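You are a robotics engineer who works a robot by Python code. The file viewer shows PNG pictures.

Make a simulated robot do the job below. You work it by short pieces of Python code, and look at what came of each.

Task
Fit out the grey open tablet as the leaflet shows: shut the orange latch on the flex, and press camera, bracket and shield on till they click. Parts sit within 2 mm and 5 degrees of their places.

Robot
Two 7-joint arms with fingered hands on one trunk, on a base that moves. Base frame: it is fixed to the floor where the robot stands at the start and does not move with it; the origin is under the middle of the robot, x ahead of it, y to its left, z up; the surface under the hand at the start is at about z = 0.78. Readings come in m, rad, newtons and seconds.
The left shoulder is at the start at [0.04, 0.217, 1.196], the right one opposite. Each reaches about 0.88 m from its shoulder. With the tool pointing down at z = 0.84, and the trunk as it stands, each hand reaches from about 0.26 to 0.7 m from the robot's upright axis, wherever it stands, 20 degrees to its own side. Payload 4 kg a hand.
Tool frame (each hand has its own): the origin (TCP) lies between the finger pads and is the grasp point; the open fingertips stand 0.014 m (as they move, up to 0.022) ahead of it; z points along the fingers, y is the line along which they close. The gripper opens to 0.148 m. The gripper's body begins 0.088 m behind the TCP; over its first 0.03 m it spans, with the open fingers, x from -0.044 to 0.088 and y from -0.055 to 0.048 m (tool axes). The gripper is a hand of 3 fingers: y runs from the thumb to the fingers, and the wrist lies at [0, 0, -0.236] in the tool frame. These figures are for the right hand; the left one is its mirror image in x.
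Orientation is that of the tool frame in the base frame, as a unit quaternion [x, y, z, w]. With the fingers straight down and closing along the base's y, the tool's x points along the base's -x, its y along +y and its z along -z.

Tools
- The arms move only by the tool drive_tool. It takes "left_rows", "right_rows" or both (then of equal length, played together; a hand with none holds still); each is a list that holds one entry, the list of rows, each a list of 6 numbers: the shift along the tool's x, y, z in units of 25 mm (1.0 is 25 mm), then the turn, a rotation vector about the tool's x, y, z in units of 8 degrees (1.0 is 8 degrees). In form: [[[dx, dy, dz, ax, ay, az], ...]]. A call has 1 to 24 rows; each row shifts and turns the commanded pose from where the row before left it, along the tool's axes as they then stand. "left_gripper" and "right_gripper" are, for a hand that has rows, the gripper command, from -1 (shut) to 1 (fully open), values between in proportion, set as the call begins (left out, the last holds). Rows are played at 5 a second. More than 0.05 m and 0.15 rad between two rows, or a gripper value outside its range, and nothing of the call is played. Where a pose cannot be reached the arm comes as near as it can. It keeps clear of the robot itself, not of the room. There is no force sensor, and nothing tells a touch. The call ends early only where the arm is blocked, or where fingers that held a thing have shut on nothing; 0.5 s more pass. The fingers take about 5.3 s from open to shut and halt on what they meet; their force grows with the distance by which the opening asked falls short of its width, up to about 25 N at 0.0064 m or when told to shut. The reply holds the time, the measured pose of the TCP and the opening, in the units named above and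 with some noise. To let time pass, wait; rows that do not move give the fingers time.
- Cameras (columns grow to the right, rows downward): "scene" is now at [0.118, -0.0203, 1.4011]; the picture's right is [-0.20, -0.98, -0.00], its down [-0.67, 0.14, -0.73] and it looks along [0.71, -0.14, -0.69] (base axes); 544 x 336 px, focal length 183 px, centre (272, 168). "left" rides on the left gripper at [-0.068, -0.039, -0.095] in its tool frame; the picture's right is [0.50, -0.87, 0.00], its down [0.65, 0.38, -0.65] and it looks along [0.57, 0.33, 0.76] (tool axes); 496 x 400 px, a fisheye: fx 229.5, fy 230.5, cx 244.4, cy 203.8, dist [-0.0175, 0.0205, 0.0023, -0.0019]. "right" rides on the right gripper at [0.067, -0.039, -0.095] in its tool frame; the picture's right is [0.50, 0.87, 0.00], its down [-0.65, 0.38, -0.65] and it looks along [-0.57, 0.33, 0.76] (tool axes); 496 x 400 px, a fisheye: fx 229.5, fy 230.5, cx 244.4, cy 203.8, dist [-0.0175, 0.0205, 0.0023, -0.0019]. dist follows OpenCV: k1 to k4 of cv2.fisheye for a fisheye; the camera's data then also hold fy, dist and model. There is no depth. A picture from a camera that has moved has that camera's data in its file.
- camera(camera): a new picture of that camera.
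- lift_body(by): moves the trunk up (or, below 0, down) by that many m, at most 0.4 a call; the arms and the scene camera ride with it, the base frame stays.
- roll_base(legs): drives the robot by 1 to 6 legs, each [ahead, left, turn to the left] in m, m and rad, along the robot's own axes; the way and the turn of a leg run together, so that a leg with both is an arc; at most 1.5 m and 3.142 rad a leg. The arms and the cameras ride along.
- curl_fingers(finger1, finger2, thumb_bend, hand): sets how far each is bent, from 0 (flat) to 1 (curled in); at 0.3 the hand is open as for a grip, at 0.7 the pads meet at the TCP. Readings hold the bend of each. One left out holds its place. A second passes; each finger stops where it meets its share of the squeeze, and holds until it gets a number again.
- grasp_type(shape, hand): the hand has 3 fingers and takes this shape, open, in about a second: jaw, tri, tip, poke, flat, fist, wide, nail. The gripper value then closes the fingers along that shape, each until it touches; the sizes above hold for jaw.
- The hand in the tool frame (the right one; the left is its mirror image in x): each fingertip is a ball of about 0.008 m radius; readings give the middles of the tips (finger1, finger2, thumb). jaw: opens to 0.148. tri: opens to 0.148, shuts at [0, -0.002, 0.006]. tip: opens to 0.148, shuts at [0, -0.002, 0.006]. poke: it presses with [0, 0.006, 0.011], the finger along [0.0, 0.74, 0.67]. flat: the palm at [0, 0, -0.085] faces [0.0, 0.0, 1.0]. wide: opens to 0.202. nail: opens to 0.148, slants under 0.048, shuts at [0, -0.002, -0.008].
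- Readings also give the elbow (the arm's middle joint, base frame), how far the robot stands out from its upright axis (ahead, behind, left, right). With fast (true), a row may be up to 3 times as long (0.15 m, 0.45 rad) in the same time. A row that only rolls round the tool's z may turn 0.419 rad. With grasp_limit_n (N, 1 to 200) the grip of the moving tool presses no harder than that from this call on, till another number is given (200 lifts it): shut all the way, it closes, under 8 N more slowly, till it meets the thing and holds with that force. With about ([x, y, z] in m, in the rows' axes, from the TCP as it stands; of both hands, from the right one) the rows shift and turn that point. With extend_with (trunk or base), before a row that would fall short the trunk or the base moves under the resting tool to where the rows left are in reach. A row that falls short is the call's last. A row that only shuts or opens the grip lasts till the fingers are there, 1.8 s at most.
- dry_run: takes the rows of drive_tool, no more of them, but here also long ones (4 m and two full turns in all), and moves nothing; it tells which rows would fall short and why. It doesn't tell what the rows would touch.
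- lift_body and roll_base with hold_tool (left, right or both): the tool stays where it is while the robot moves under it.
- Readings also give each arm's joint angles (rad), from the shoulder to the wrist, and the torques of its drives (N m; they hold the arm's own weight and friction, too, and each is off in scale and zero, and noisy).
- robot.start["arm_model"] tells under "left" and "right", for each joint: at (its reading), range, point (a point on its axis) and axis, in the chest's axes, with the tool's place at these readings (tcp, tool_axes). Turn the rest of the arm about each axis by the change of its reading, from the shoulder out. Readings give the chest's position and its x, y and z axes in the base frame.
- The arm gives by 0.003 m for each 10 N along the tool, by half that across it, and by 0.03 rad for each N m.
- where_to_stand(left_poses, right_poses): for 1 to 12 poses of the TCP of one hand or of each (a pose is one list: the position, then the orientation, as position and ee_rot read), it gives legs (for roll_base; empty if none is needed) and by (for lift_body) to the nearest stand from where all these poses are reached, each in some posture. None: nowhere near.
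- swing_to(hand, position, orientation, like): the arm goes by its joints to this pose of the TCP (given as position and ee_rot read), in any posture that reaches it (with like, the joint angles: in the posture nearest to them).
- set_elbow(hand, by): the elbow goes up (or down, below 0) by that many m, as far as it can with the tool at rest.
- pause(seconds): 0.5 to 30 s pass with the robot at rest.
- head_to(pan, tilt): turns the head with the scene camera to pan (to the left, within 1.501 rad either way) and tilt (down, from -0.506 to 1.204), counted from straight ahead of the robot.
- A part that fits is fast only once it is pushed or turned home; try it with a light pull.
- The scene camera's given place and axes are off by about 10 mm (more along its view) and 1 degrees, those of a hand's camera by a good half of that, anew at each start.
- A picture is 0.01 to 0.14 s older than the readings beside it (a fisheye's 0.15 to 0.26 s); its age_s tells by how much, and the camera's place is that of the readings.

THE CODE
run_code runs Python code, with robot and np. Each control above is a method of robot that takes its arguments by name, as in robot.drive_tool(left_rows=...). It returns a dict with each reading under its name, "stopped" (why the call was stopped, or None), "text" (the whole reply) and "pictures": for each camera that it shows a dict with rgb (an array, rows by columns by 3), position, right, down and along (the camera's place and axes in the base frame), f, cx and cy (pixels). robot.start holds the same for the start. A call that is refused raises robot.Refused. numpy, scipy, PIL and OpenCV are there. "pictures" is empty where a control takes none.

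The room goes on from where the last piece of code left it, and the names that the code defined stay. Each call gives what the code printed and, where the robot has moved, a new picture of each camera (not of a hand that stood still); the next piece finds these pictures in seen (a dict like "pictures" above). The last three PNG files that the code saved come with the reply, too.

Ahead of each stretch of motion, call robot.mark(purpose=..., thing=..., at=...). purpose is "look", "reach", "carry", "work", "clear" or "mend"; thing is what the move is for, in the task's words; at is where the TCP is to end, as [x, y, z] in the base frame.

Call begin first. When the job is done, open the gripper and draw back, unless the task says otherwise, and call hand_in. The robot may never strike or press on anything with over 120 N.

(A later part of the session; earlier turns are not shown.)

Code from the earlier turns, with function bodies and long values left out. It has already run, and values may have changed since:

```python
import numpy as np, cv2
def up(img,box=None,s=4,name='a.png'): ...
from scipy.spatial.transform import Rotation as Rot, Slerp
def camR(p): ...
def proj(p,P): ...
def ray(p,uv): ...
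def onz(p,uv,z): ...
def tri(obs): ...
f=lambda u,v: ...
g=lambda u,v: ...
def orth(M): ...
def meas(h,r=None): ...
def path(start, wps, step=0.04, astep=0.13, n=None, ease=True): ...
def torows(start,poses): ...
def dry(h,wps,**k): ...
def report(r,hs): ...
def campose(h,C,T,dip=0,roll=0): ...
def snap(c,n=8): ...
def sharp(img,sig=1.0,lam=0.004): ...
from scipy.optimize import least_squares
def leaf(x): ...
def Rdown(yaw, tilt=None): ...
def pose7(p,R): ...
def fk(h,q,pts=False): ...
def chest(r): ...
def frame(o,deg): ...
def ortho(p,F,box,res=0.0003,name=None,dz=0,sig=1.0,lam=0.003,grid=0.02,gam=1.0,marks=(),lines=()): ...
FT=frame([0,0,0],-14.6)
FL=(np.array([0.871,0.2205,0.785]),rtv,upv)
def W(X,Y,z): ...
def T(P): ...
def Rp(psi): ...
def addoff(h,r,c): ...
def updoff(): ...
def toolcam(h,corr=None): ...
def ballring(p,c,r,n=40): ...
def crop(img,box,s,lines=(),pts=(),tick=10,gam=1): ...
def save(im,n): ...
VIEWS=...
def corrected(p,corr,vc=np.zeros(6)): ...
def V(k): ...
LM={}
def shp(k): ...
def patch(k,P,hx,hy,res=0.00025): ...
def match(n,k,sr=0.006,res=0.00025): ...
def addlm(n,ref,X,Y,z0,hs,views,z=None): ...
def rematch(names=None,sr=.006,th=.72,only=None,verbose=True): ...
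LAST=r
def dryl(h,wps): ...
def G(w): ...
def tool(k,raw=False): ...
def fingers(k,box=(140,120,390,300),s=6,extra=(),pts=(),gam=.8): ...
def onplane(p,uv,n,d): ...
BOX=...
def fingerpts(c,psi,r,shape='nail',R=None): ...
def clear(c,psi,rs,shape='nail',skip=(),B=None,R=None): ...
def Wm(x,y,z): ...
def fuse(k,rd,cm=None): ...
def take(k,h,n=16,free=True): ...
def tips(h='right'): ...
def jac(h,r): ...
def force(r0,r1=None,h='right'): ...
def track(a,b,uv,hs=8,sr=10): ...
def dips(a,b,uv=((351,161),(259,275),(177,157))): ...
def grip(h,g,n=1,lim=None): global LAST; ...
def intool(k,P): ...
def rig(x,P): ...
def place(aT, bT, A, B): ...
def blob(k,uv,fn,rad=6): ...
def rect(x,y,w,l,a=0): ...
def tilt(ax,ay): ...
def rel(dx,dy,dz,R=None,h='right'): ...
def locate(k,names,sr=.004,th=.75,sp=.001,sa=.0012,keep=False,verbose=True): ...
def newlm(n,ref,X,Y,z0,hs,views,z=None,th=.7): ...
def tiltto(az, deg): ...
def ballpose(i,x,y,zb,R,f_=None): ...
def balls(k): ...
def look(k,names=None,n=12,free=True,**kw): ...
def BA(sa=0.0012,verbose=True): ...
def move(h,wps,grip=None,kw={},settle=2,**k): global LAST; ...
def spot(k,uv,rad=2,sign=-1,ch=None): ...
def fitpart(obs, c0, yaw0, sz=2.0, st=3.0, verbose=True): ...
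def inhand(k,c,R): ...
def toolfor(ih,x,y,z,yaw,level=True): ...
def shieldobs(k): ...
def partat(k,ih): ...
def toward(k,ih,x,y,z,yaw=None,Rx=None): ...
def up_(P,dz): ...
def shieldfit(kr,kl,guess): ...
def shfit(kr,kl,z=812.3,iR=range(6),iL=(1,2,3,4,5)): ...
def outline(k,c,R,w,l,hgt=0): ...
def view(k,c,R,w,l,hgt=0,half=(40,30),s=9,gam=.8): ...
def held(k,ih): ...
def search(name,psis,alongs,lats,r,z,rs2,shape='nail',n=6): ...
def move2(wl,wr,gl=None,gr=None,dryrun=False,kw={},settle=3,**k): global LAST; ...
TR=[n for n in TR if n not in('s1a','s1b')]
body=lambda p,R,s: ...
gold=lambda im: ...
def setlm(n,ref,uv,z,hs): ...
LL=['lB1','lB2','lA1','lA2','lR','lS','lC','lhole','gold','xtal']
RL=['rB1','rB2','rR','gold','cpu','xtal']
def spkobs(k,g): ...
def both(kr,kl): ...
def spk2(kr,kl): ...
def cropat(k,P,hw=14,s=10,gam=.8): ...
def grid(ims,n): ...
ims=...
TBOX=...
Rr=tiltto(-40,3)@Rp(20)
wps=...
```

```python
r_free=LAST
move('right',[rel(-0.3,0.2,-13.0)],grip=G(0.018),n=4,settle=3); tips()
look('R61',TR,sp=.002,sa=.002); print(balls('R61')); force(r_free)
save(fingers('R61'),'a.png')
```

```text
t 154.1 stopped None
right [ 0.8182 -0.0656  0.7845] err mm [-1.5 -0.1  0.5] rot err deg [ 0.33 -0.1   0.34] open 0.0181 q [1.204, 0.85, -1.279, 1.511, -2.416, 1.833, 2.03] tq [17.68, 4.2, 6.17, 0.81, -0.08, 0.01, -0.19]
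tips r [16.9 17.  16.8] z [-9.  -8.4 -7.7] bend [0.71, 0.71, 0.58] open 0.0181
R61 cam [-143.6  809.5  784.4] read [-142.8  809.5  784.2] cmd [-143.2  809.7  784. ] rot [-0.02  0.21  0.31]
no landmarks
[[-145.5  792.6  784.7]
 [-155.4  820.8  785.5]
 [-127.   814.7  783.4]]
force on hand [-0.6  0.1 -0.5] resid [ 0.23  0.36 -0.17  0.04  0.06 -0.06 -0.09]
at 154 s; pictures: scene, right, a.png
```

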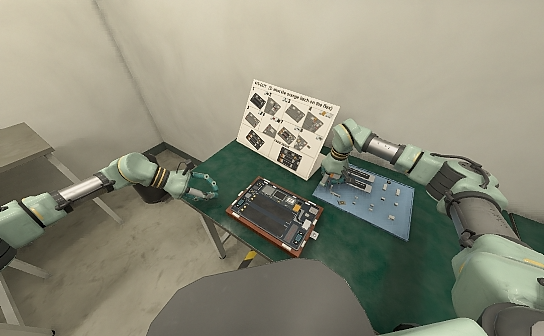

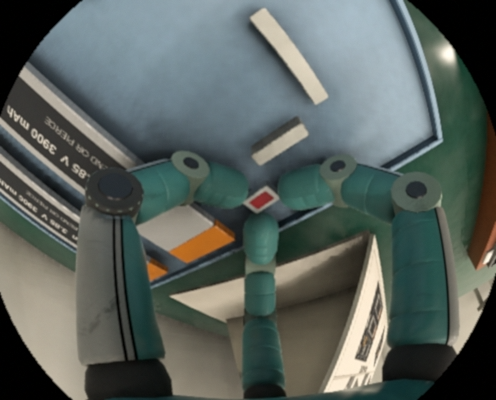

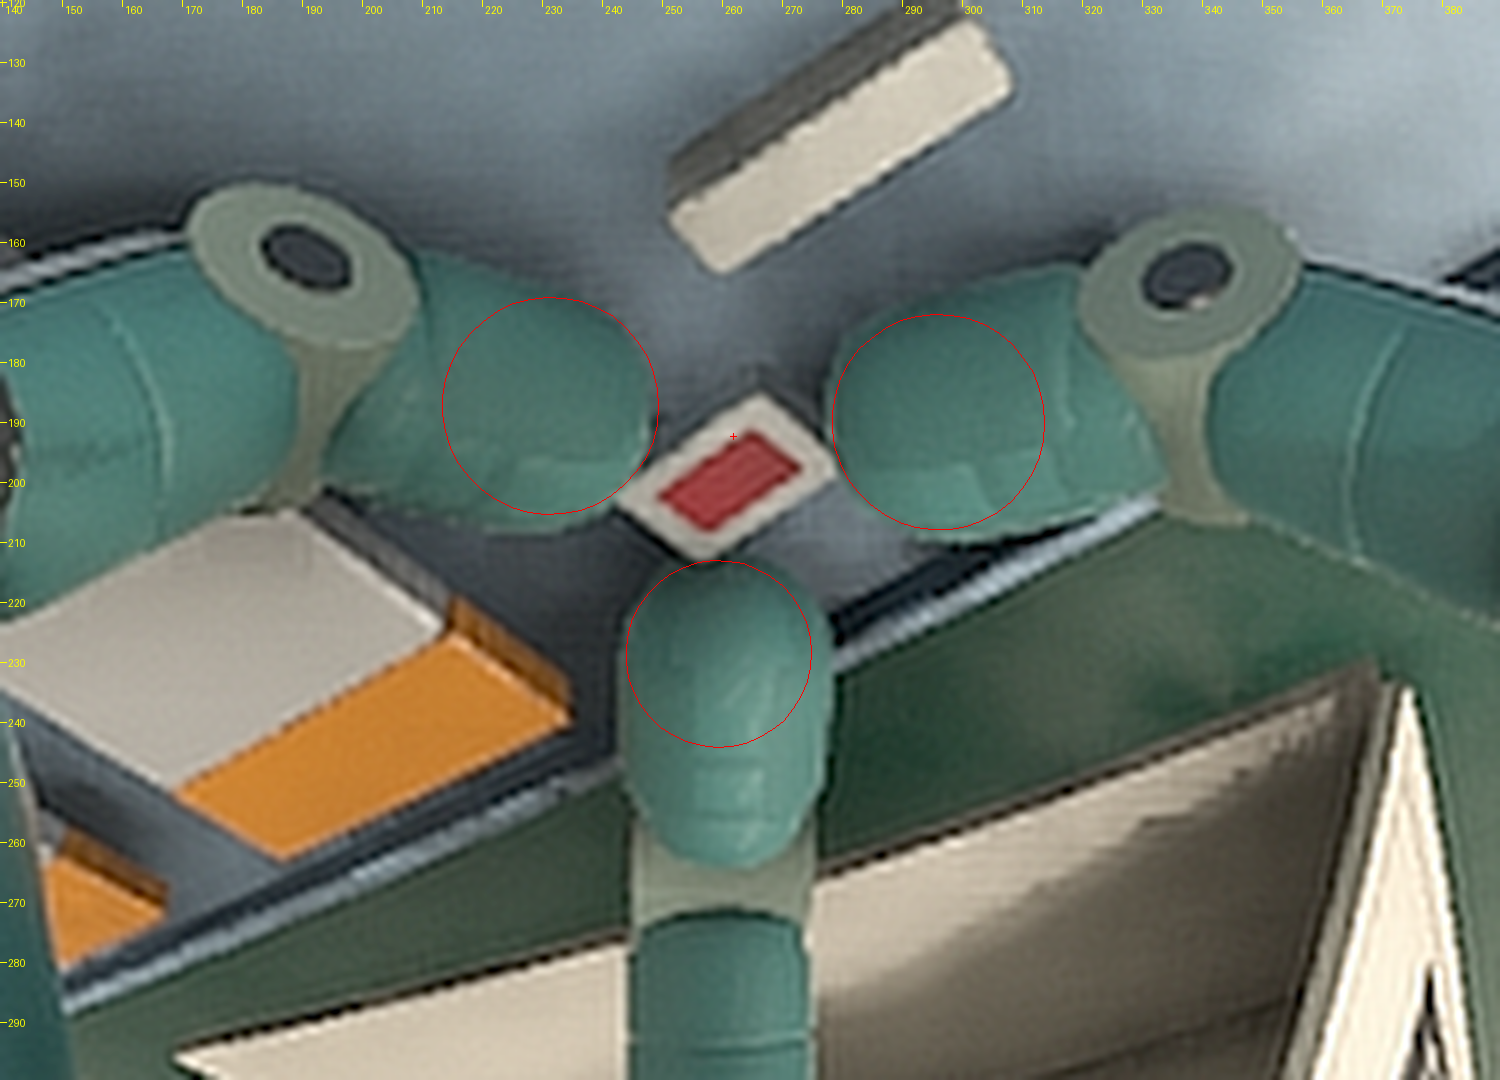

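```python
def PRx(x): return Wm(*x[:3]),tilt(x[3],x[4])@Rot.from_euler('z',x[5]-104.6,degrees=True).as_matrix()
def fitshape(ks,x0,layers,sig,zone,ch=None,blur=.9,verbose=True,show=None,mask=None):
    # x: pose (6) + shape numbers; layers(u,v,x)->list of 0..1 maps in the part plane (mm); zone(u,v)-> pixels used; sig: prior widths
    x0=np.array(x0,float); sig=np.array(sig,float); D=[]
    for k in ks:
        p=V(k); c,R=PRx(x0); u0=proj(p,c).round().astype(int); H=60
        xs=np.arange(max(0,u0[0]-H),min(496,u0[0]+H)); ys=np.arange(max(0,u0[1]-H),min(400,u0[1]+H))
        uv=np.stack(np.meshgrid(xs,ys),-1).astype(float); d=ray(p,uv); o=np.asarray(p['position'])
        def pl(x,d=d,o=o,dz=0):
            c,R=PRx(x); c=c+R[:,2]*dz/1e3; t=((c-o)@R[:,2])/(d@R[:,2]); q=(o+d*t[...,None]-c)@R*1e3; return q[...,0],q[...,1]
        m=zone(*pl(x0))
        if mask: m=m&mask(k,uv)
        ii,jj=np.where(m); a,b,e,f=max(ii.min()-4,0),ii.max()+5,max(jj.min()-4,0),jj.max()+5
        im=VIEWS[k][1]['avg'][ys[0]:ys[-1]+1,xs[0]:xs[-1]+1].astype(float)[a:b,e:f]
        D.append((lambda x,dz=0,d=d[a:b,e:f],o=o,pl=pl:pl(x,d,o,dz),m[a:b,e:f],im if ch is None else ch(im)[...,None]))
    def fun(x,det=False):
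        out=[];ims=[]
        for pl,m,im in D:
            Ls=[cv2.GaussianBlur(l,(0,0),blur) for l in layers(pl,x)]; A=np.stack([np.ones(m.shape)]+Ls,-1)
            w=np.linalg.lstsq(A[m],im[m],rcond=None)[0]; out.append((A[m]@w-im[m]).ravel()/12); ims.append((im,A@w,m))
        return ims if det else np.r_[np.concatenate(out),(x-x0)/sig]
    o=least_squares(fun,x0,diff_step=None,x_scale=np.minimum(sig,1),loss='soft_l1',jac='3-point')
    if verbose: print('fit',np.round(o.x,2),'rms',round(float(np.sqrt(np.mean(o.fun[:-len(x0)]**2))*12),1))
    if show:
        o2=[]
        for im,mo,m in fun(o.x,True):
            z=np.vstack([im,np.where(m[...,None],mo,im*.5)]); z=np.clip(z,0,255).astype(np.uint8); z=cv2.resize(z,None,fx=800/z.shape[0],fy=800/z.shape[0],interpolation=cv2.INTER_CUBIC); o2.append(z[:800] if z.ndim==3 else np.dstack([z[:800]]*3))
        save(np.hstack(o2),show)
    return o.x
sg=lambda t:.5+.5*np.tanh(t/.3)
rectm=lambda u,v,w,l,a=0,b=0:sg(w/2-np.abs(u-a))*sg(l/2-np.abs(v-b))
def redL(pl,x):
    u,v=pl(x); return [rectm(u,v,x[6],x[7]),rectm(u,v,x[8],x[9])]
xr=fitshape(['R60'],[-143.2,811,787.1,0,0,93,10.7,6.5,16,11],redL,[3,3,.01,.01,.01,10,2,2,2,2],lambda u,v:(abs(u)<9.5)&(abs(v)<7),show='a.png')
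RS=xr[6:]
x1=fitshape(['R61'],np.r_[xr],redL,[3,3,2,.01,.01,10,.001,.001,.001,.001],lambda u,v:(abs(u)<7.2)&(abs(v)<4.8),show='b.png')
addlm('t_b11','R60',-122,786,.791,(5,15),[]); addlm('t_b10','R60',-110,762.5,.791,(10,5),[]); addlm('t_or','R60',-143,874,.7955,(11,5),[])
locate('R61',['t_b11','t_b10','t_or'],sp=.002,sa=.001); print(balls('R61'))
x1=fitshape(['R61'],np.r_[xr],redL,[3,3,.01,.01,.01,10,.001,.001,.001,.001],lambda u,v:(abs(u)<7.2)&(abs(v)<4.8))
```

```text
fit [-143.35  810.78  787.1    -0.      0.     94.19   10.86    6.6    15.8    11.07] rms 9.6
fit [-143.11  810.33  789.38   -0.      0.     94.63   10.86    6.6    15.8    11.07] rms 6.3
R61 tool [-142.76  809.73  783.  ] vc [ 0.5  0.2 -1.2] [-0.1 -0.3  0.9] ['t_b11', 't_b10', 't_or'] rms 0.16
[[-145.   792.8  783.6]
 [-154.9  820.9  784.3]
 [-126.5  814.9  782.2]]
fit [-143.44  811.03  787.1     0.      0.     94.79   10.86    6.6    15.8    11.07] rms 7.4
at 154 s; pictures: a.png, b.png
```

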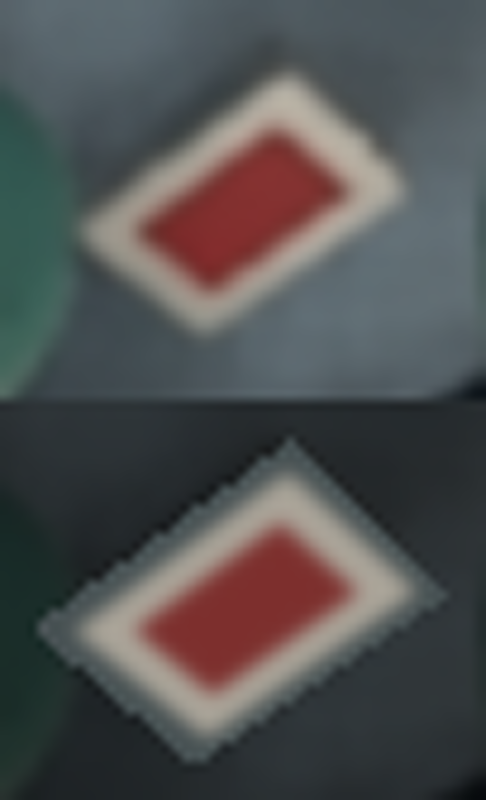

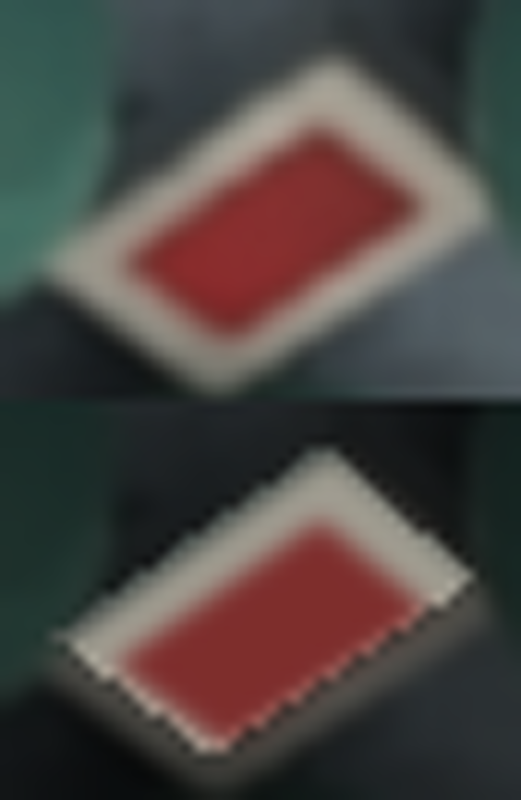

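```python
grip('right',-1,3,5)
take('R62','right'); locate('R62',['t_b11','t_b10','t_or'],sp=.002,sa=.001); save(fingers('R62',(200,150,330,250),9),'a.png')
if LAST['right_opening']>0.005:
    robot.mark(purpose='carry',thing='red part',at=[float(x) for x in Wm(-356,591.6,808)])
    move('right',[rel(1,-1,22)],n=3,settle=3); tips()
    look('R63',['t_b11','t_b10','t_or'],sp=.002,sa=.001); save(fingers('R63',(200,150,330,250),9),'b.png')
```

```text
t 155.3 stopped None
right [ 0.8181 -0.0655  0.7848] err mm [-1.6  0.   0.8] rot err deg [ 0.33 -0.1   0.34] open 0.0114 q [1.204, 0.85, -1.279, 1.511, -2.416, 1.833, 2.03] tq [17.25, 4.7, 5.97, 0.88, -0.01, 0.01, -0.2]
tips r [11.8 13.7 14.2] z [-7.4 -8.4 -8.3] bend [0.72, 0.72, 0.6] open 0.0114
R62 cam [-143.7  809.5  784.7] read [-142.8  809.4  784.5] cmd [-143.2  809.7  784. ] rot [-0.    0.22  0.31]
R62 tool [-142.97  809.78  783.15] vc [ 0.4  0.2 -1.2] [-0.  -0.1  0.6] ['t_b11', 't_b10', 't_or'] rms 0.15
t 156.6 stopped None
right [ 0.8175 -0.0656  0.8054] err mm [-0.9  0.6 -0.6] rot err deg [ 0.33 -0.1   0.34] open 0.0114 q [1.248, 0.862, -1.285, 1.538, -2.41, 1.88, 2.023] tq [18.03, 4.02, 6.12, 0.84, -0.08, 0.03, -0.19]
tips r [11.8 13.7 14.2] z [-7.4 -8.4 -8.3] bend [0.72, 0.72, 0.6] open 0.0114
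R63 cam [-143.   808.   805.6] read [-142.6  808.8  805.1] cmd [-142.2  808.7  806. ] rot [0.05 0.18 0.31]
R63 tool [-142.17  808.24  805.12] vc [ 0.4 -0.2 -0.5] [-0.   0.2  0. ] ['t_b11', 't_b10', 't_or'] rms 0.13
at 157 s; pictures: scene, right, a.png, b.png
```

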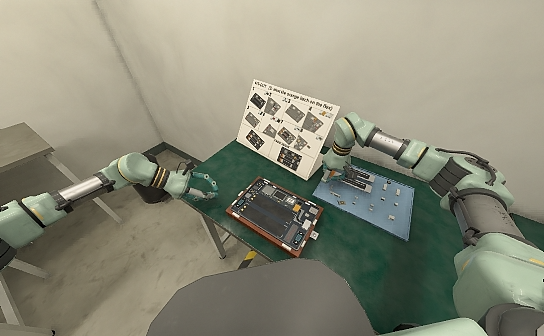

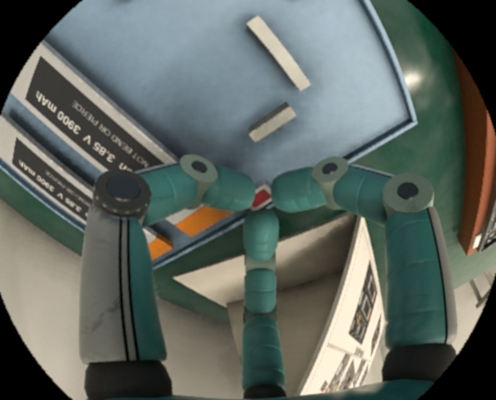

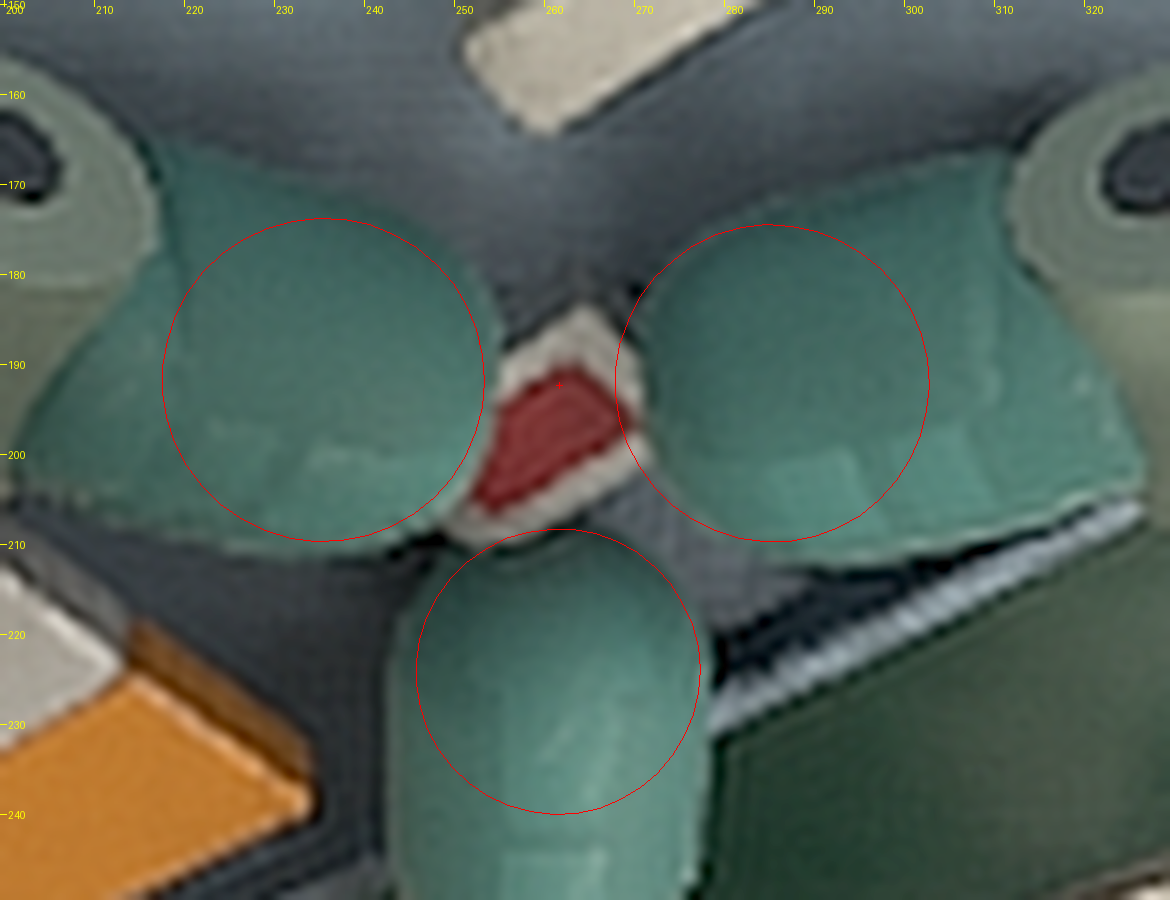

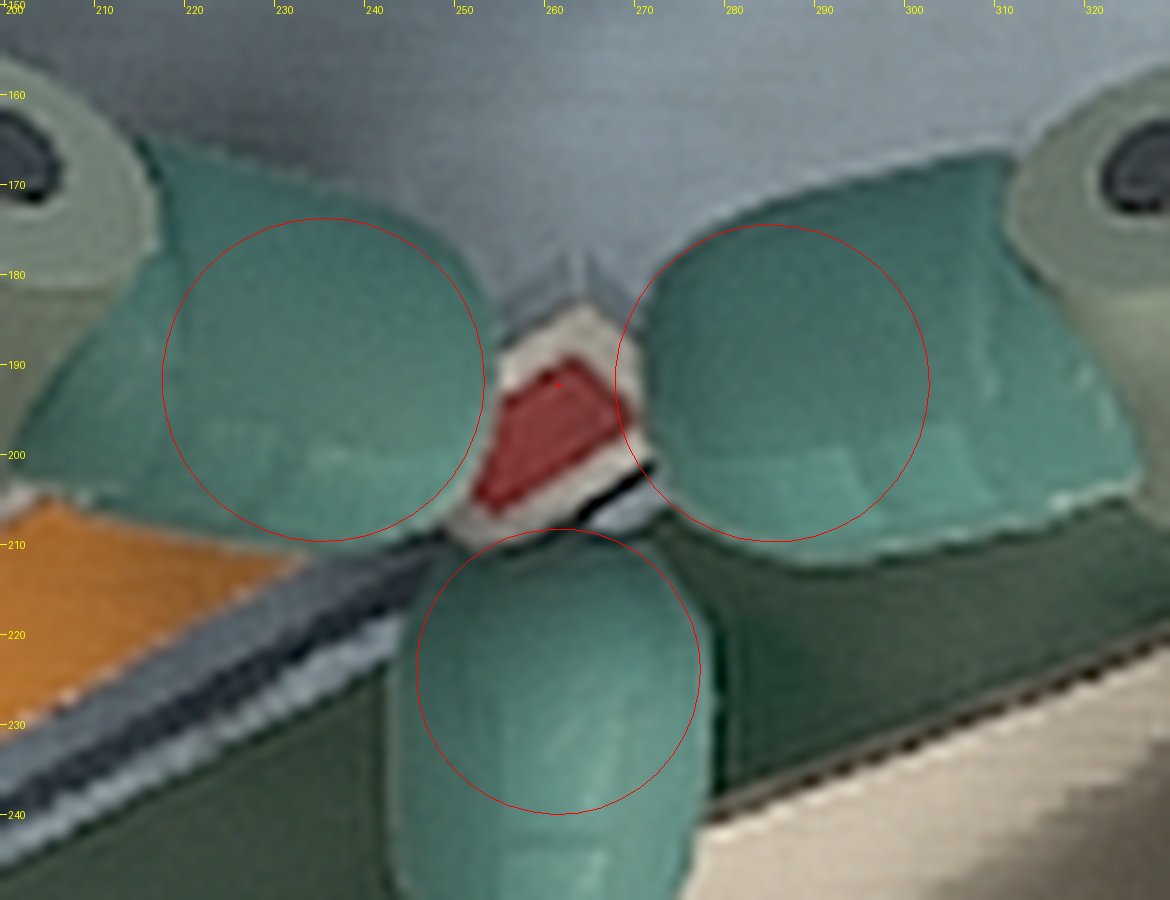

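```python
def nogreen(k,uv,d=1):
    im=VIEWS[k][1]['avg'].astype(float); g=((im[...,1]-im[...,0])>14)&((im[...,1]-im[...,2])>-6)
    g=cv2.dilate(g.astype(np.uint8),np.ones((2*d+1,2*d+1),np.uint8)); return g[uv[...,1].astype(int),uv[...,0].astype(int)]==0
zr=lambda u,v:(abs(u)<7.4)&(abs(v)<5)
def redfit(ks,x,sz,st,show=None):
    for i in range(2): x_=fitshape(ks,np.r_[x,RS],redL,[3,3,sz,st,st,10]+[.001]*4,zr,mask=nogreen,show=show,verbose=i); x=np.r_[x_[:2],x[2:5],x_[5]]
    return x_[:6]
xa=redfit(['R62'],[-142.7,811.8,787.1,0,0,90],.01,.01,'a.png')
IH=inhand('R62',*PRx(xa)); c,y=partat('R63',IH); xb=redfit(['R63'],np.r_[c,0,0,y],.01,.01,'b.png'); IH=inhand('R63',*PRx(xb)); print(IH[0]*1e3)
P=toolfor(IH,-356.6,591.7,820,179.7); print(T(P[0])*1e3,np.degrees(np.arctan2(*T(-P[1][:,1])[[1,0]])),T(P[1][:,2]))
box=(-.378,-.336,.575,.655)
save(np.hstack([ortho(V(k),FT,box,.0001,None,dz=0.8077-FT[0][2],grid=.005,gam=.7,lines=[rect(-356.6,591.7,15.8,11.1,-.3),rect(-354.3,635.5,13,13,-.3)]) for k in('L31','R59','L10')]),'c.png')
```

```text
fit [-142.29  811.36  787.1     0.     -0.     92.43   10.86    6.6    15.8    11.07] rms 10.5
part at [-141.49  809.81  809.07] yaw 92.39 tilt [ 0. -0.]
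fit [-141.31  809.55  809.07    0.      0.     93.32   10.86    6.6    15.8    11.07] rms 11.3
[-1.1232 -1.1469 -3.9379]
[-355.3396  590.7616  816.0484] 106.73042012690664 [-0.0367 -0.0411 -0.9985]
at 157 s; pictures: a.png, b.png, c.png
```

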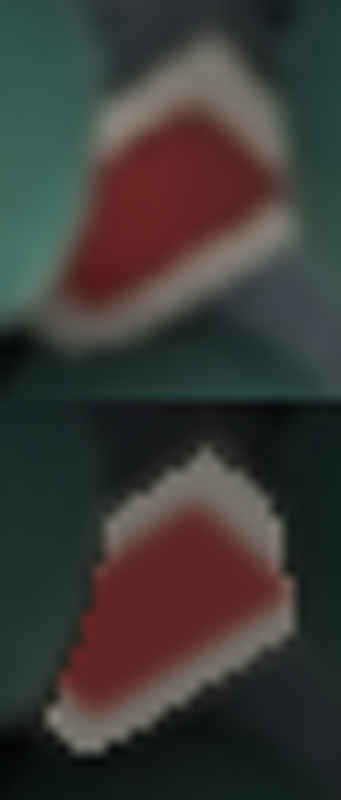

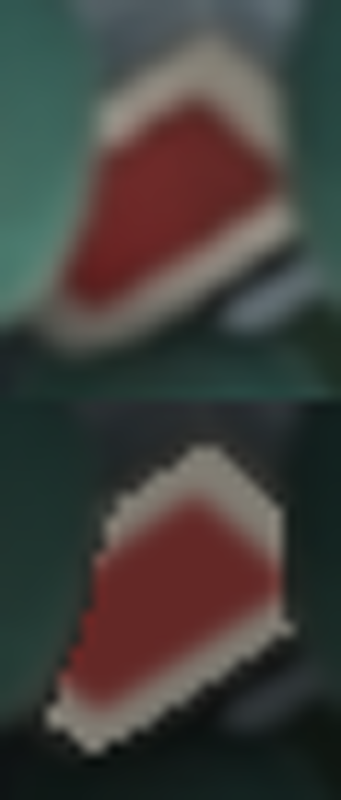

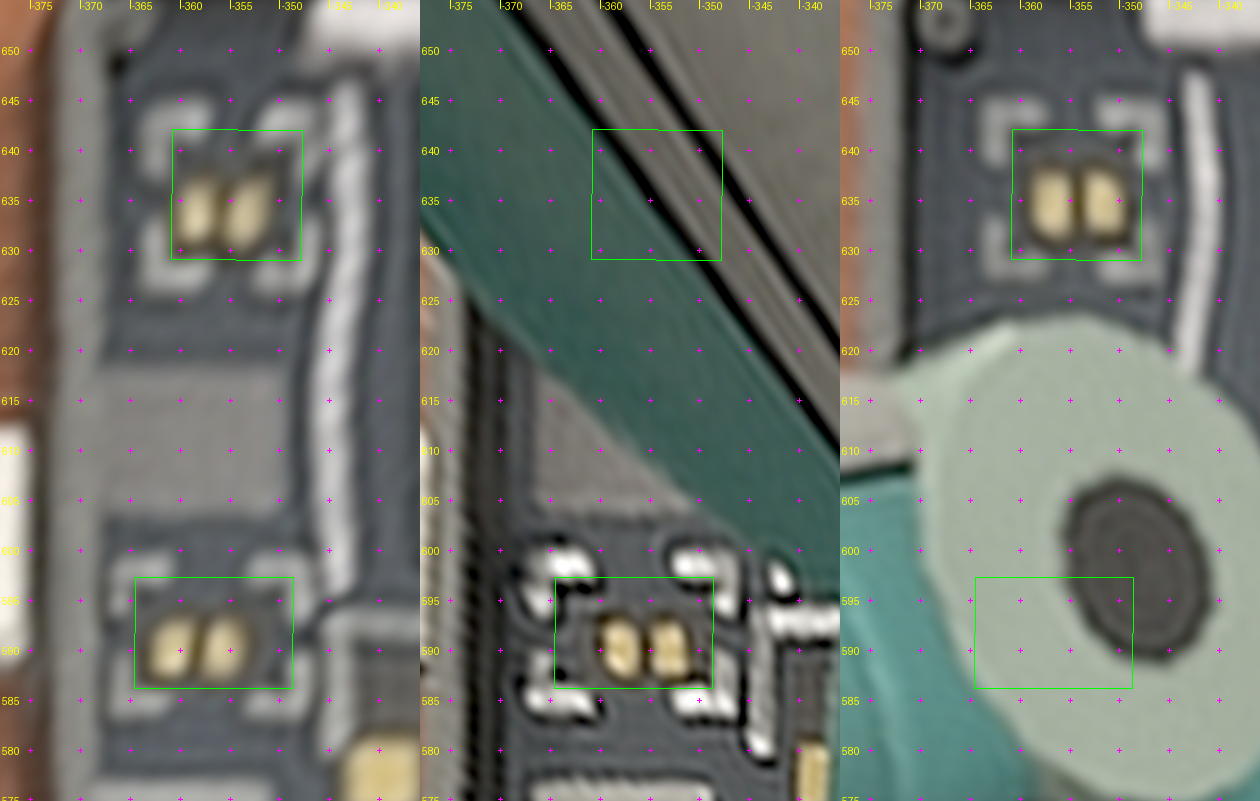

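```python
P1=toolfor(IH,-356.7,591.5,819,179.7)
wps=[rel(2,-14,22),(Wm(-160,710,843),tiltto(-15,3)@Rp(45)),(P1[0]+Wm(30,14,20),P1[1]),up_(P1,6),P1]
r=dry('right',wps,n=18)
if 'every row' in r['text']:
    move('right',wps,n=18,settle=4); r_free=LAST
    look('R64',RL+['lA1','lA2','lB2','lC'],sp=.002,sa=.002); take('L32','left'); locate('L32',LL,sp=.002,sa=.002); partat('R64',IH)
    save(crop(sharp(VIEWS['R64'][1]['avg']),(100,60,420,300),4),'a.png'); save(crop(sharp(VIEWS['L32'][1]['avg']),(160,0,340,130),6),'b.png')
```

```text
every row is in reach
right fingertips at the last pose, as now bent (base frame): [[0.654, 0.184, 0.824], [0.652, 0.207, 0.825], [0.674, 0.196, 0.824]]
t 161.8 stopped None
right [0.6582 0.1944 0.8148] err mm [-2.9 -0.7 -0.2] rot err deg [ 0.1  -0.25  0.25] open 0.0113 q [1.421, 0.267, -1.534, 1.449, -2.262, 1.803, 1.082] tq [21.42, 1.16, 6.35, 0.92, 0.01, 0.06, -0.15]
R64 cam [-356.8  589.1  815.3] read [-354.   589.1  814.5] cmd [-355.4  590.6  815. ] rot [0.26 0.28 0.2 ]
R64 tool [-356.74  588.49  813.59] vc [-1.  -1.1 -1.6] [ 1.   2.  -2.5] ['rB1', 'rB2', 'gold', 'lB2', 'lC'] rms 0.18
L32 cam [-451.3  494.5  832.7] read [-451.2  494.6  832.6] cmd [-448.3  493.3  834.8] rot [-0.18  0.03 -0.26]
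L32 tool [-451.72  495.27  833.49] vc [-0.4  0.7  0.8] [ 0.  -0.1  0.4] ['lB1', 'lB2', 'lA1', 'lhole'] rms 0.05
part at [-357.98  589.42  817.55] yaw 179.76 tilt [0.1 0.3]
at 162 s; pictures: scene, right, a.png, b.png
```

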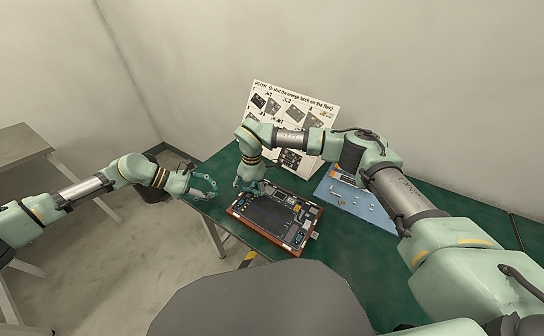

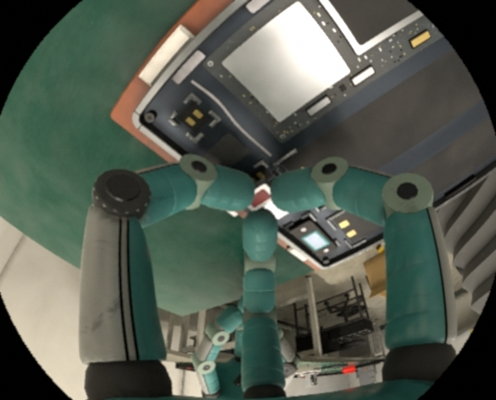

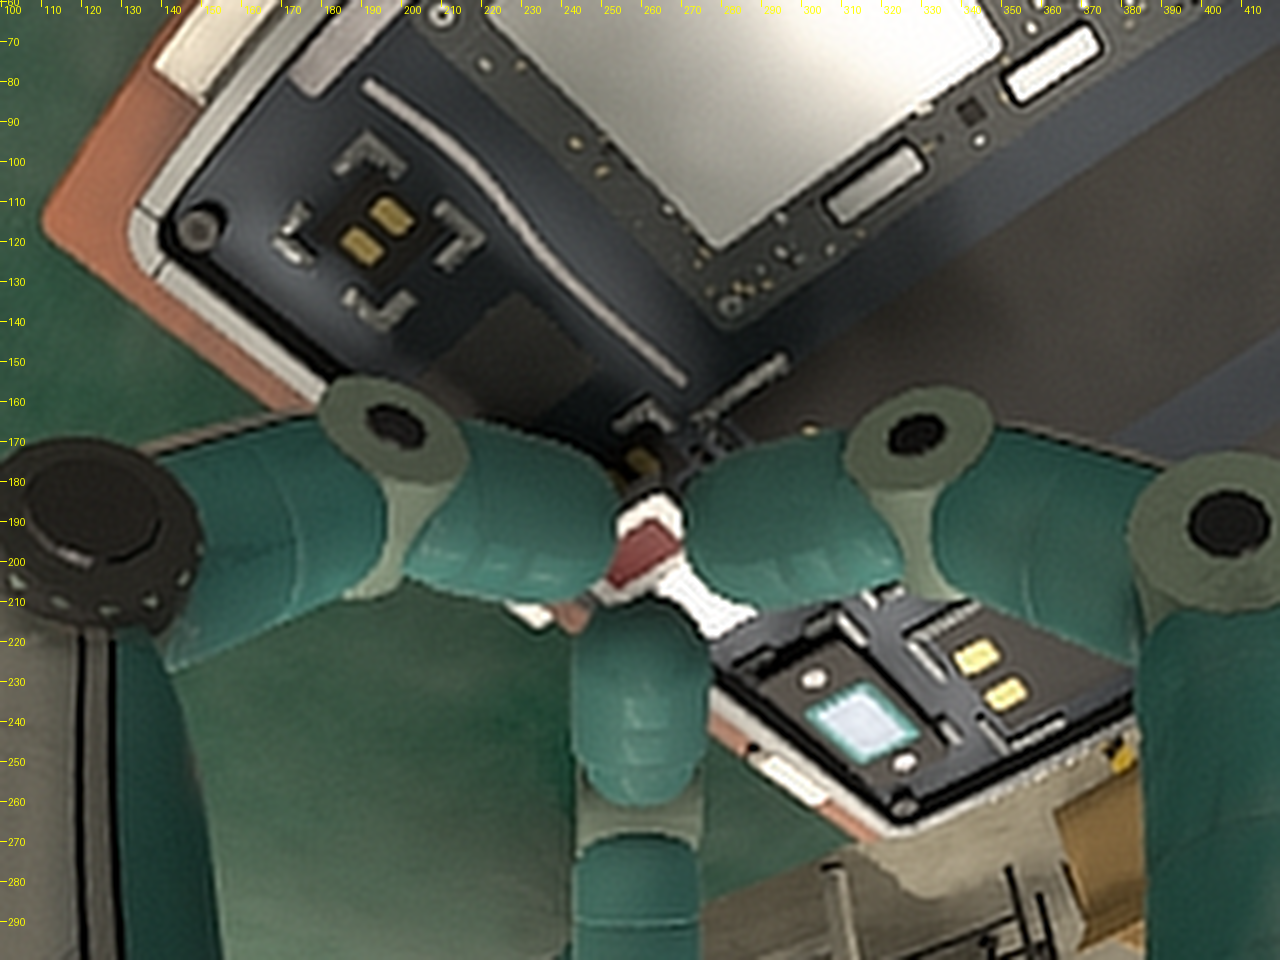

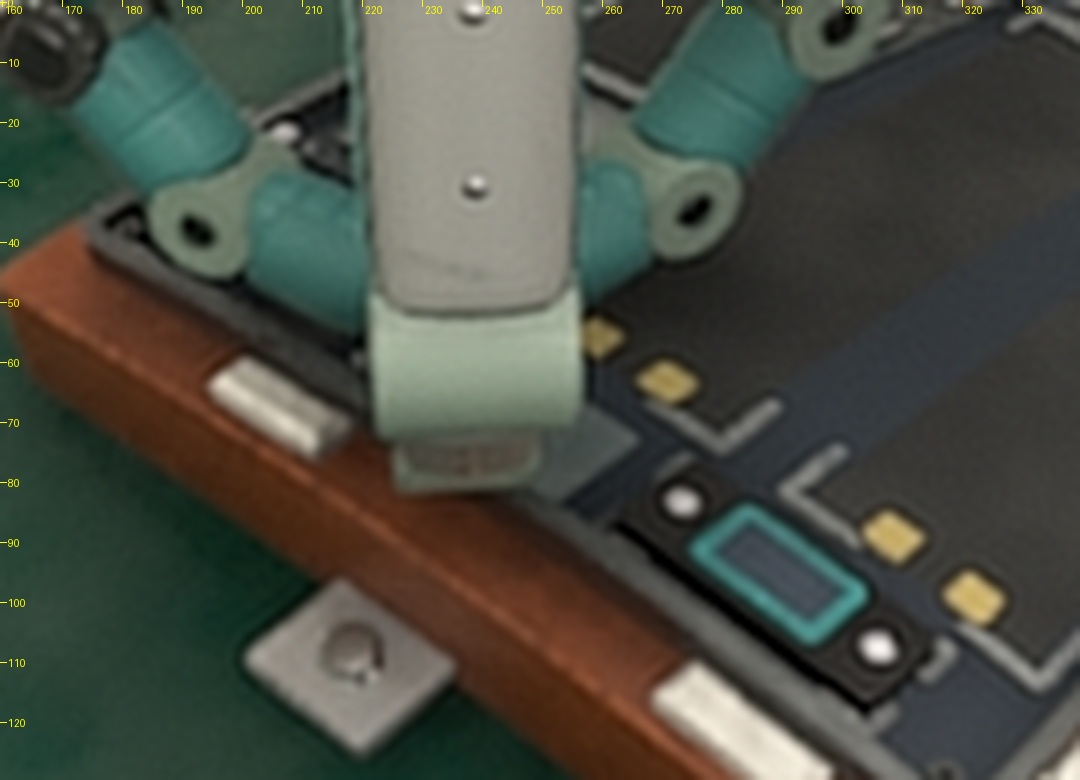

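```python
box=(-.378,-.326,.575,.655)
save(np.hstack([ortho(V(k),FT,box,.0001,None,dz=0.8077-FT[0][2],grid=.005,gam=.6,lines=[rect(-356.7,591.5,15.8,11.1,-.3),rect(-354.6,635.5,13,13,-.3)]) for k in('L31','R59','R64')]),'c.png')
c,y=partat('R64',IH); xb=redfit(['R64'],np.r_[c,0,0,y],.01,.01,'b.png')
ob=spkobs('R64',[(303,229),(325.5,250)])+spkobs('L32',[(273,83),(305.5,107.5)])+spkobs('R59',[(212,217),(265,191)])
fitpart(ob,[-359.3,529.9,810.6],89.5,sz=3,st=5)
X,e=tri([(V(k),spot(k,proj(V(k),LM['lC']['P']),r,1,gold)) for k,r in(('L31',6),('R64',12),('L10',7))]); print(T(X)*1e3,e)
```

```text
part at [-357.98  589.42  817.55] yaw 179.76 tilt [0.1 0.3]
fit [-358.28  589.51  817.55   -0.      0.    181.02   10.86    6.6    15.8    11.07] rms 24.9
part [-359.18  529.9   810.57    0.02   -0.     89.32] sd [0.1 0.1 0.1 0.3 5.  0.2] rms px 0.31
[-354.5085  636.0635  805.4894] [array([-0.2,  0.1]), array([-0.2,  0.7]), array([ 0.3, -0.5])]
at 162 s; pictures: c.png, b.png
```

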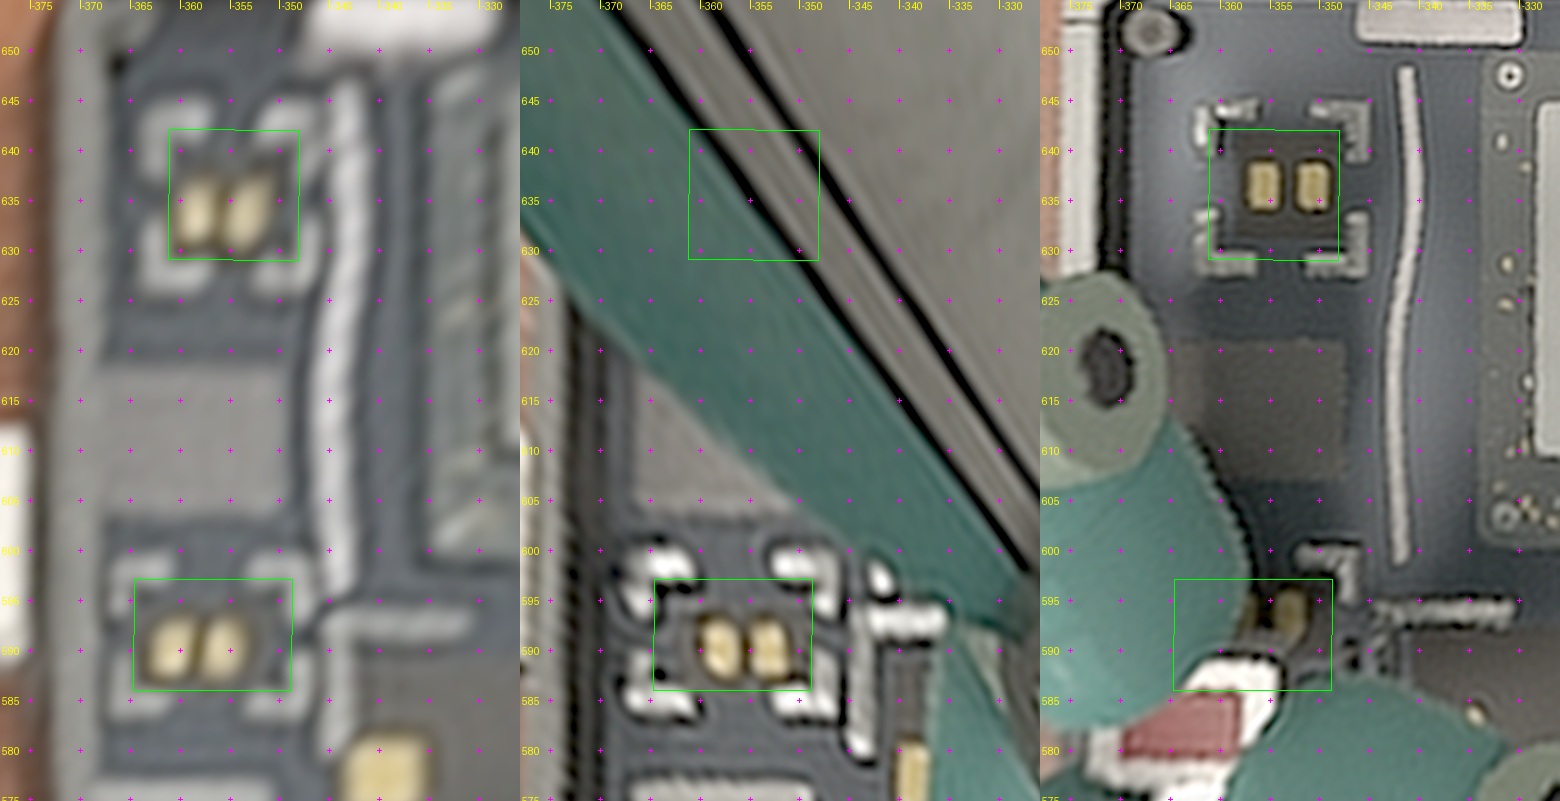

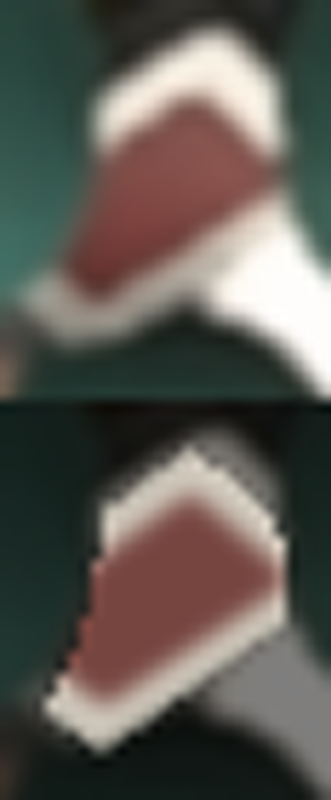

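```python
setlm('qC','R64',spot('R64',proj(V('R64'),LM['lC']['P']),12,1,gold),805.4,(9,9))
addlm('qW','R64',-340,602,.8068,(9,9),[]); addlm('qS','R64',-359.2,530,.8106,(6,19),[]); addlm('qB','R64',-338.2,517.8,.8054,(6,12),[]); addlm('qT','R64',-307,605,.808,(11,5),[])
RL=['qC','qW','qS','qB','qT','gold']
Pn=toward('R64',IH,-357.1,591.0,813.9,179.2)
move('right',[Pn],n=3,settle=3); r_free=LAST
look('R65',RL,sp=.002,sa=.002); partat('R65',IH); print(balls('R65')); UVR=[(328,168),(260,270),(198,166)]; dips('R64','R65',UVR)
save(fingers('R65',(200,140,330,240),9),'a.png')
```

```text
qC [-354.21  636.22  805.4 ]
part at [-357.98  589.42  817.55] yaw 179.76 tilt [0.1 0.3]
t 163.0 stopped None
right [0.66   0.1953 0.8132] err mm [-2.4  1.4  1.8] rot err deg [ 0.25 -0.23  0.24] open 0.0113 q [1.415, 0.269, -1.536, 1.442, -2.265, 1.799, 1.086] tq [20.86, 1.45, 6.28, 0.82, -0.07, 0.03, -0.19]
R65 cam [-354.5  591.   812.2] read [-355.4  590.7  812.9] cmd [-354.6  592.1  811.4] rot [0.24 0.3  0.33]
R65 tool [-355.75  590.91  810.59] vc [-0.9 -0.5 -1.5] [-0.6  1.  -2.6] ['qC', 'qW', 'qS', 'qB', 'qT', 'gold'] rms 0.08
part at [-356.99  591.85  814.55] yaw 179.32 tilt [0.2 0.2]
[[-343.9  588.5  809.6]
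 [-365.6  580.2  811.8]
 [-359.8  604.7  810.5]]
f1,f2,thumb px [array([-0.01, -0.01,  1.  ]), array([0., 0., 1.]), array([-0.01,  0.03,  0.99])]
at 163 s; pictures: scene, right, a.png
```

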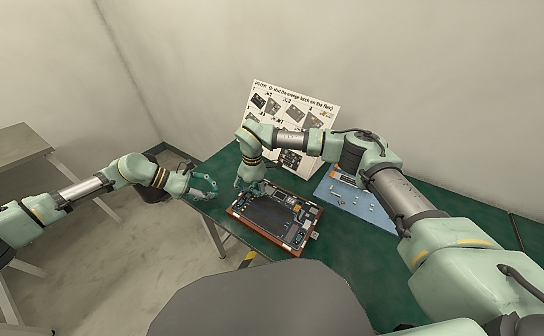

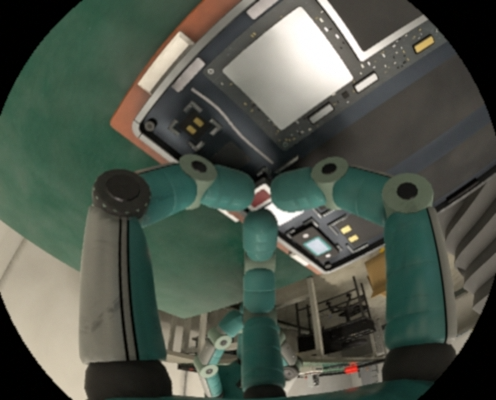

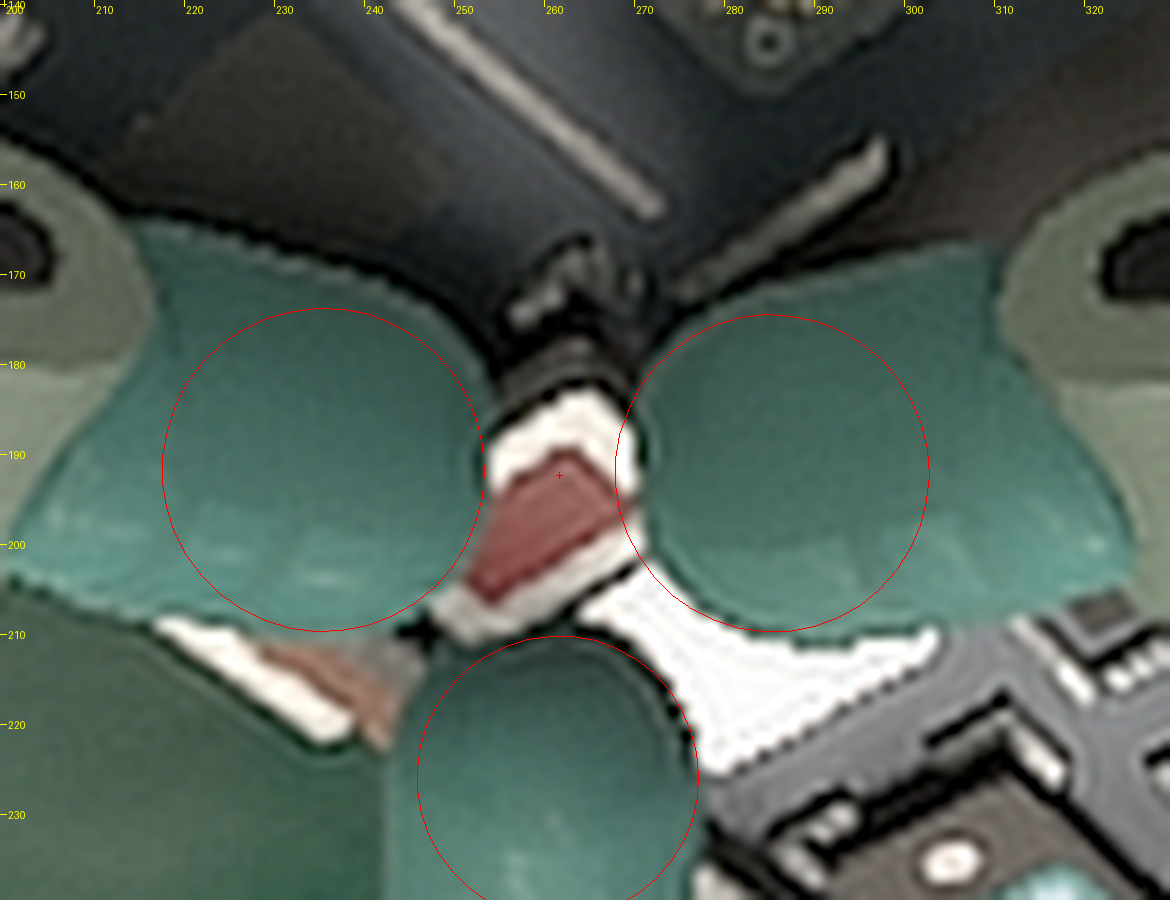

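```python
move('right',[rel(0.1,0,-2.8)],n=2,settle=3)
look('R66',RL,sp=.002,sa=.002); partat('R66',IH); print(balls('R66')); dips('R65','R66',UVR); force(r_free)
def seatline(k,x,y,w,l,z,a=-.3): return proj(V(k),np.array([Wm(m[0]*1e3,m[1]*1e3,z) for m in rect(x,y,w,l,a)]))
save(fingers('R66',(225,155,305,225),14,extra=[seatline('R66',-356.5,592.1,16.8,12.1,807.3)],gam=.55),'a.png')
```

```text
t 164.2 stopped None
right [0.6617 0.1962 0.8115] err mm [-0.7  2.4  2.9] rot err deg [ 0.25 -0.23  0.24] open 0.0114 q [1.414, 0.267, -1.536, 1.436, -2.265, 1.796, 1.082] tq [20.52, 1.09, 6.31, 0.64, -0.04, -0.01, -0.19]
R66 cam [-355.2  591.6  809.8] read [-356.7  592.1  811.2] cmd [-354.5  592.1  808.6] rot [0.17 0.22 0.28]
R66 tool [-356.13  591.63  809.37] vc [-0.8 -0.3 -0.3] [-0.3  0.7 -1.9] ['qC', 'qW', 'qS', 'qB', 'qT', 'gold'] rms 0.08
part at [-357.37  592.57  813.32] yaw 179.32 tilt [0.1 0.2]
[[-344.3  589.2  808.4]
 [-366.   581.   810.6]
 [-360.2  605.5  809.3]]
f1,f2,thumb px [array([ 0.01, -0.  ,  1.  ]), array([0.01, 0.  , 1.  ]), array([-0.01, -0.02,  1.  ])]
force on hand [0.4 0.2 0.5] resid [-0.11 -0.15  0.09 -0.21  0.01  0.02  0.  ]
at 164 s; pictures: scene, a.png
```

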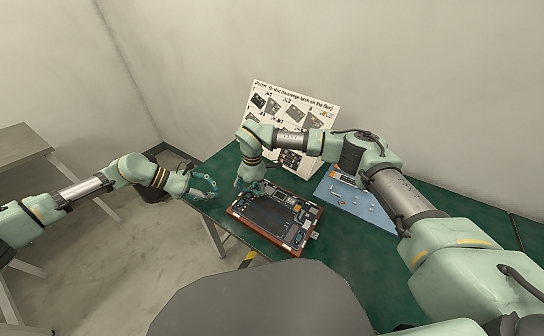

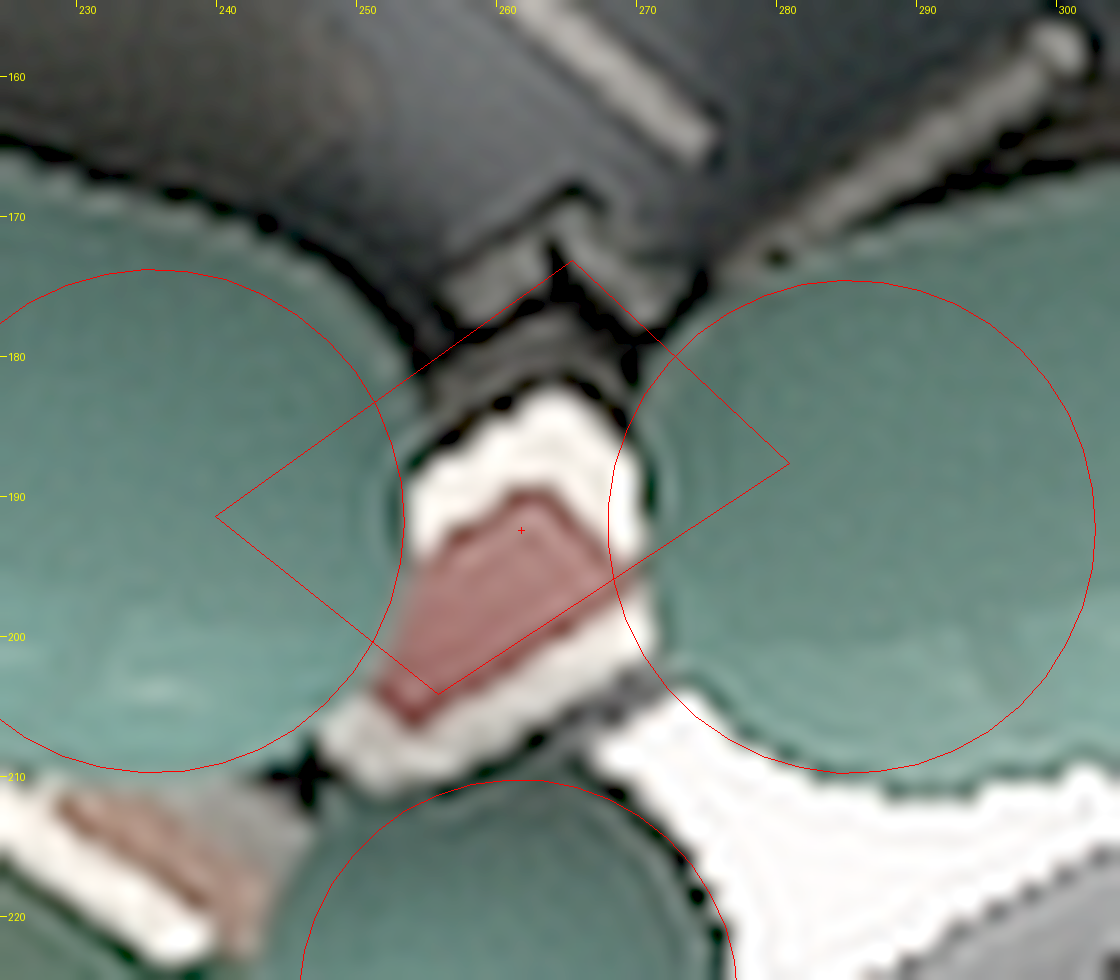

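```python
move('right',[rel(0.9,-0.9,-1.5)],n=2,settle=3)
look('R67',RL,sp=.002,sa=.002); partat('R67',IH); print(balls('R67')); dips('R65','R67',UVR); force(r_free)
save(fingers('R67',(225,155,305,225),14,extra=[seatline('R67',-356.5,592.1,16.8,12.1,807.3)],gam=.55),'a.png')
```

```text
t 165.3 stopped None
right [0.6608 0.1945 0.8099] err mm [-0.5  1.4  2.8] rot err deg [ 0.34 -0.32  0.32] open 0.0115 q [1.41, 0.271, -1.536, 1.443, -2.267, 1.792, 1.087] tq [18.67, 1.77, 4.92, 0.61, -0.02, 0.19, -0.18]
R67 cam [-354.9  592.4  809.1] read [-354.8  591.6  809.6] cmd [-353.6  591.2  807.1] rot [0.21 0.35 0.32]
R67 tool [-355.31  591.4   808.58] vc [-0.9 -0.4  0.1] [-0.1  1.1 -2.4] ['qC', 'qW', 'qS', 'qB', 'qT', 'gold'] rms 0.08
part at [-356.54  592.34  812.54] yaw 179.33 tilt [0.2 0.3]
[[-343.5  589.   807.6]
 [-366.   582.9  810.1]
 [-359.3  605.2  808.5]]
f1,f2,thumb px [array([-0.05,  0.46,  0.99]), array([-0.15,  0.4 ,  0.97]), array([-0.45, -0.18,  0.99])]
force on hand [-0.6 -0.   4. ] resid [-0.07  0.03  0.05 -0.06  0.01 -0.    0.01]
at 165 s; pictures: scene, a.png
```

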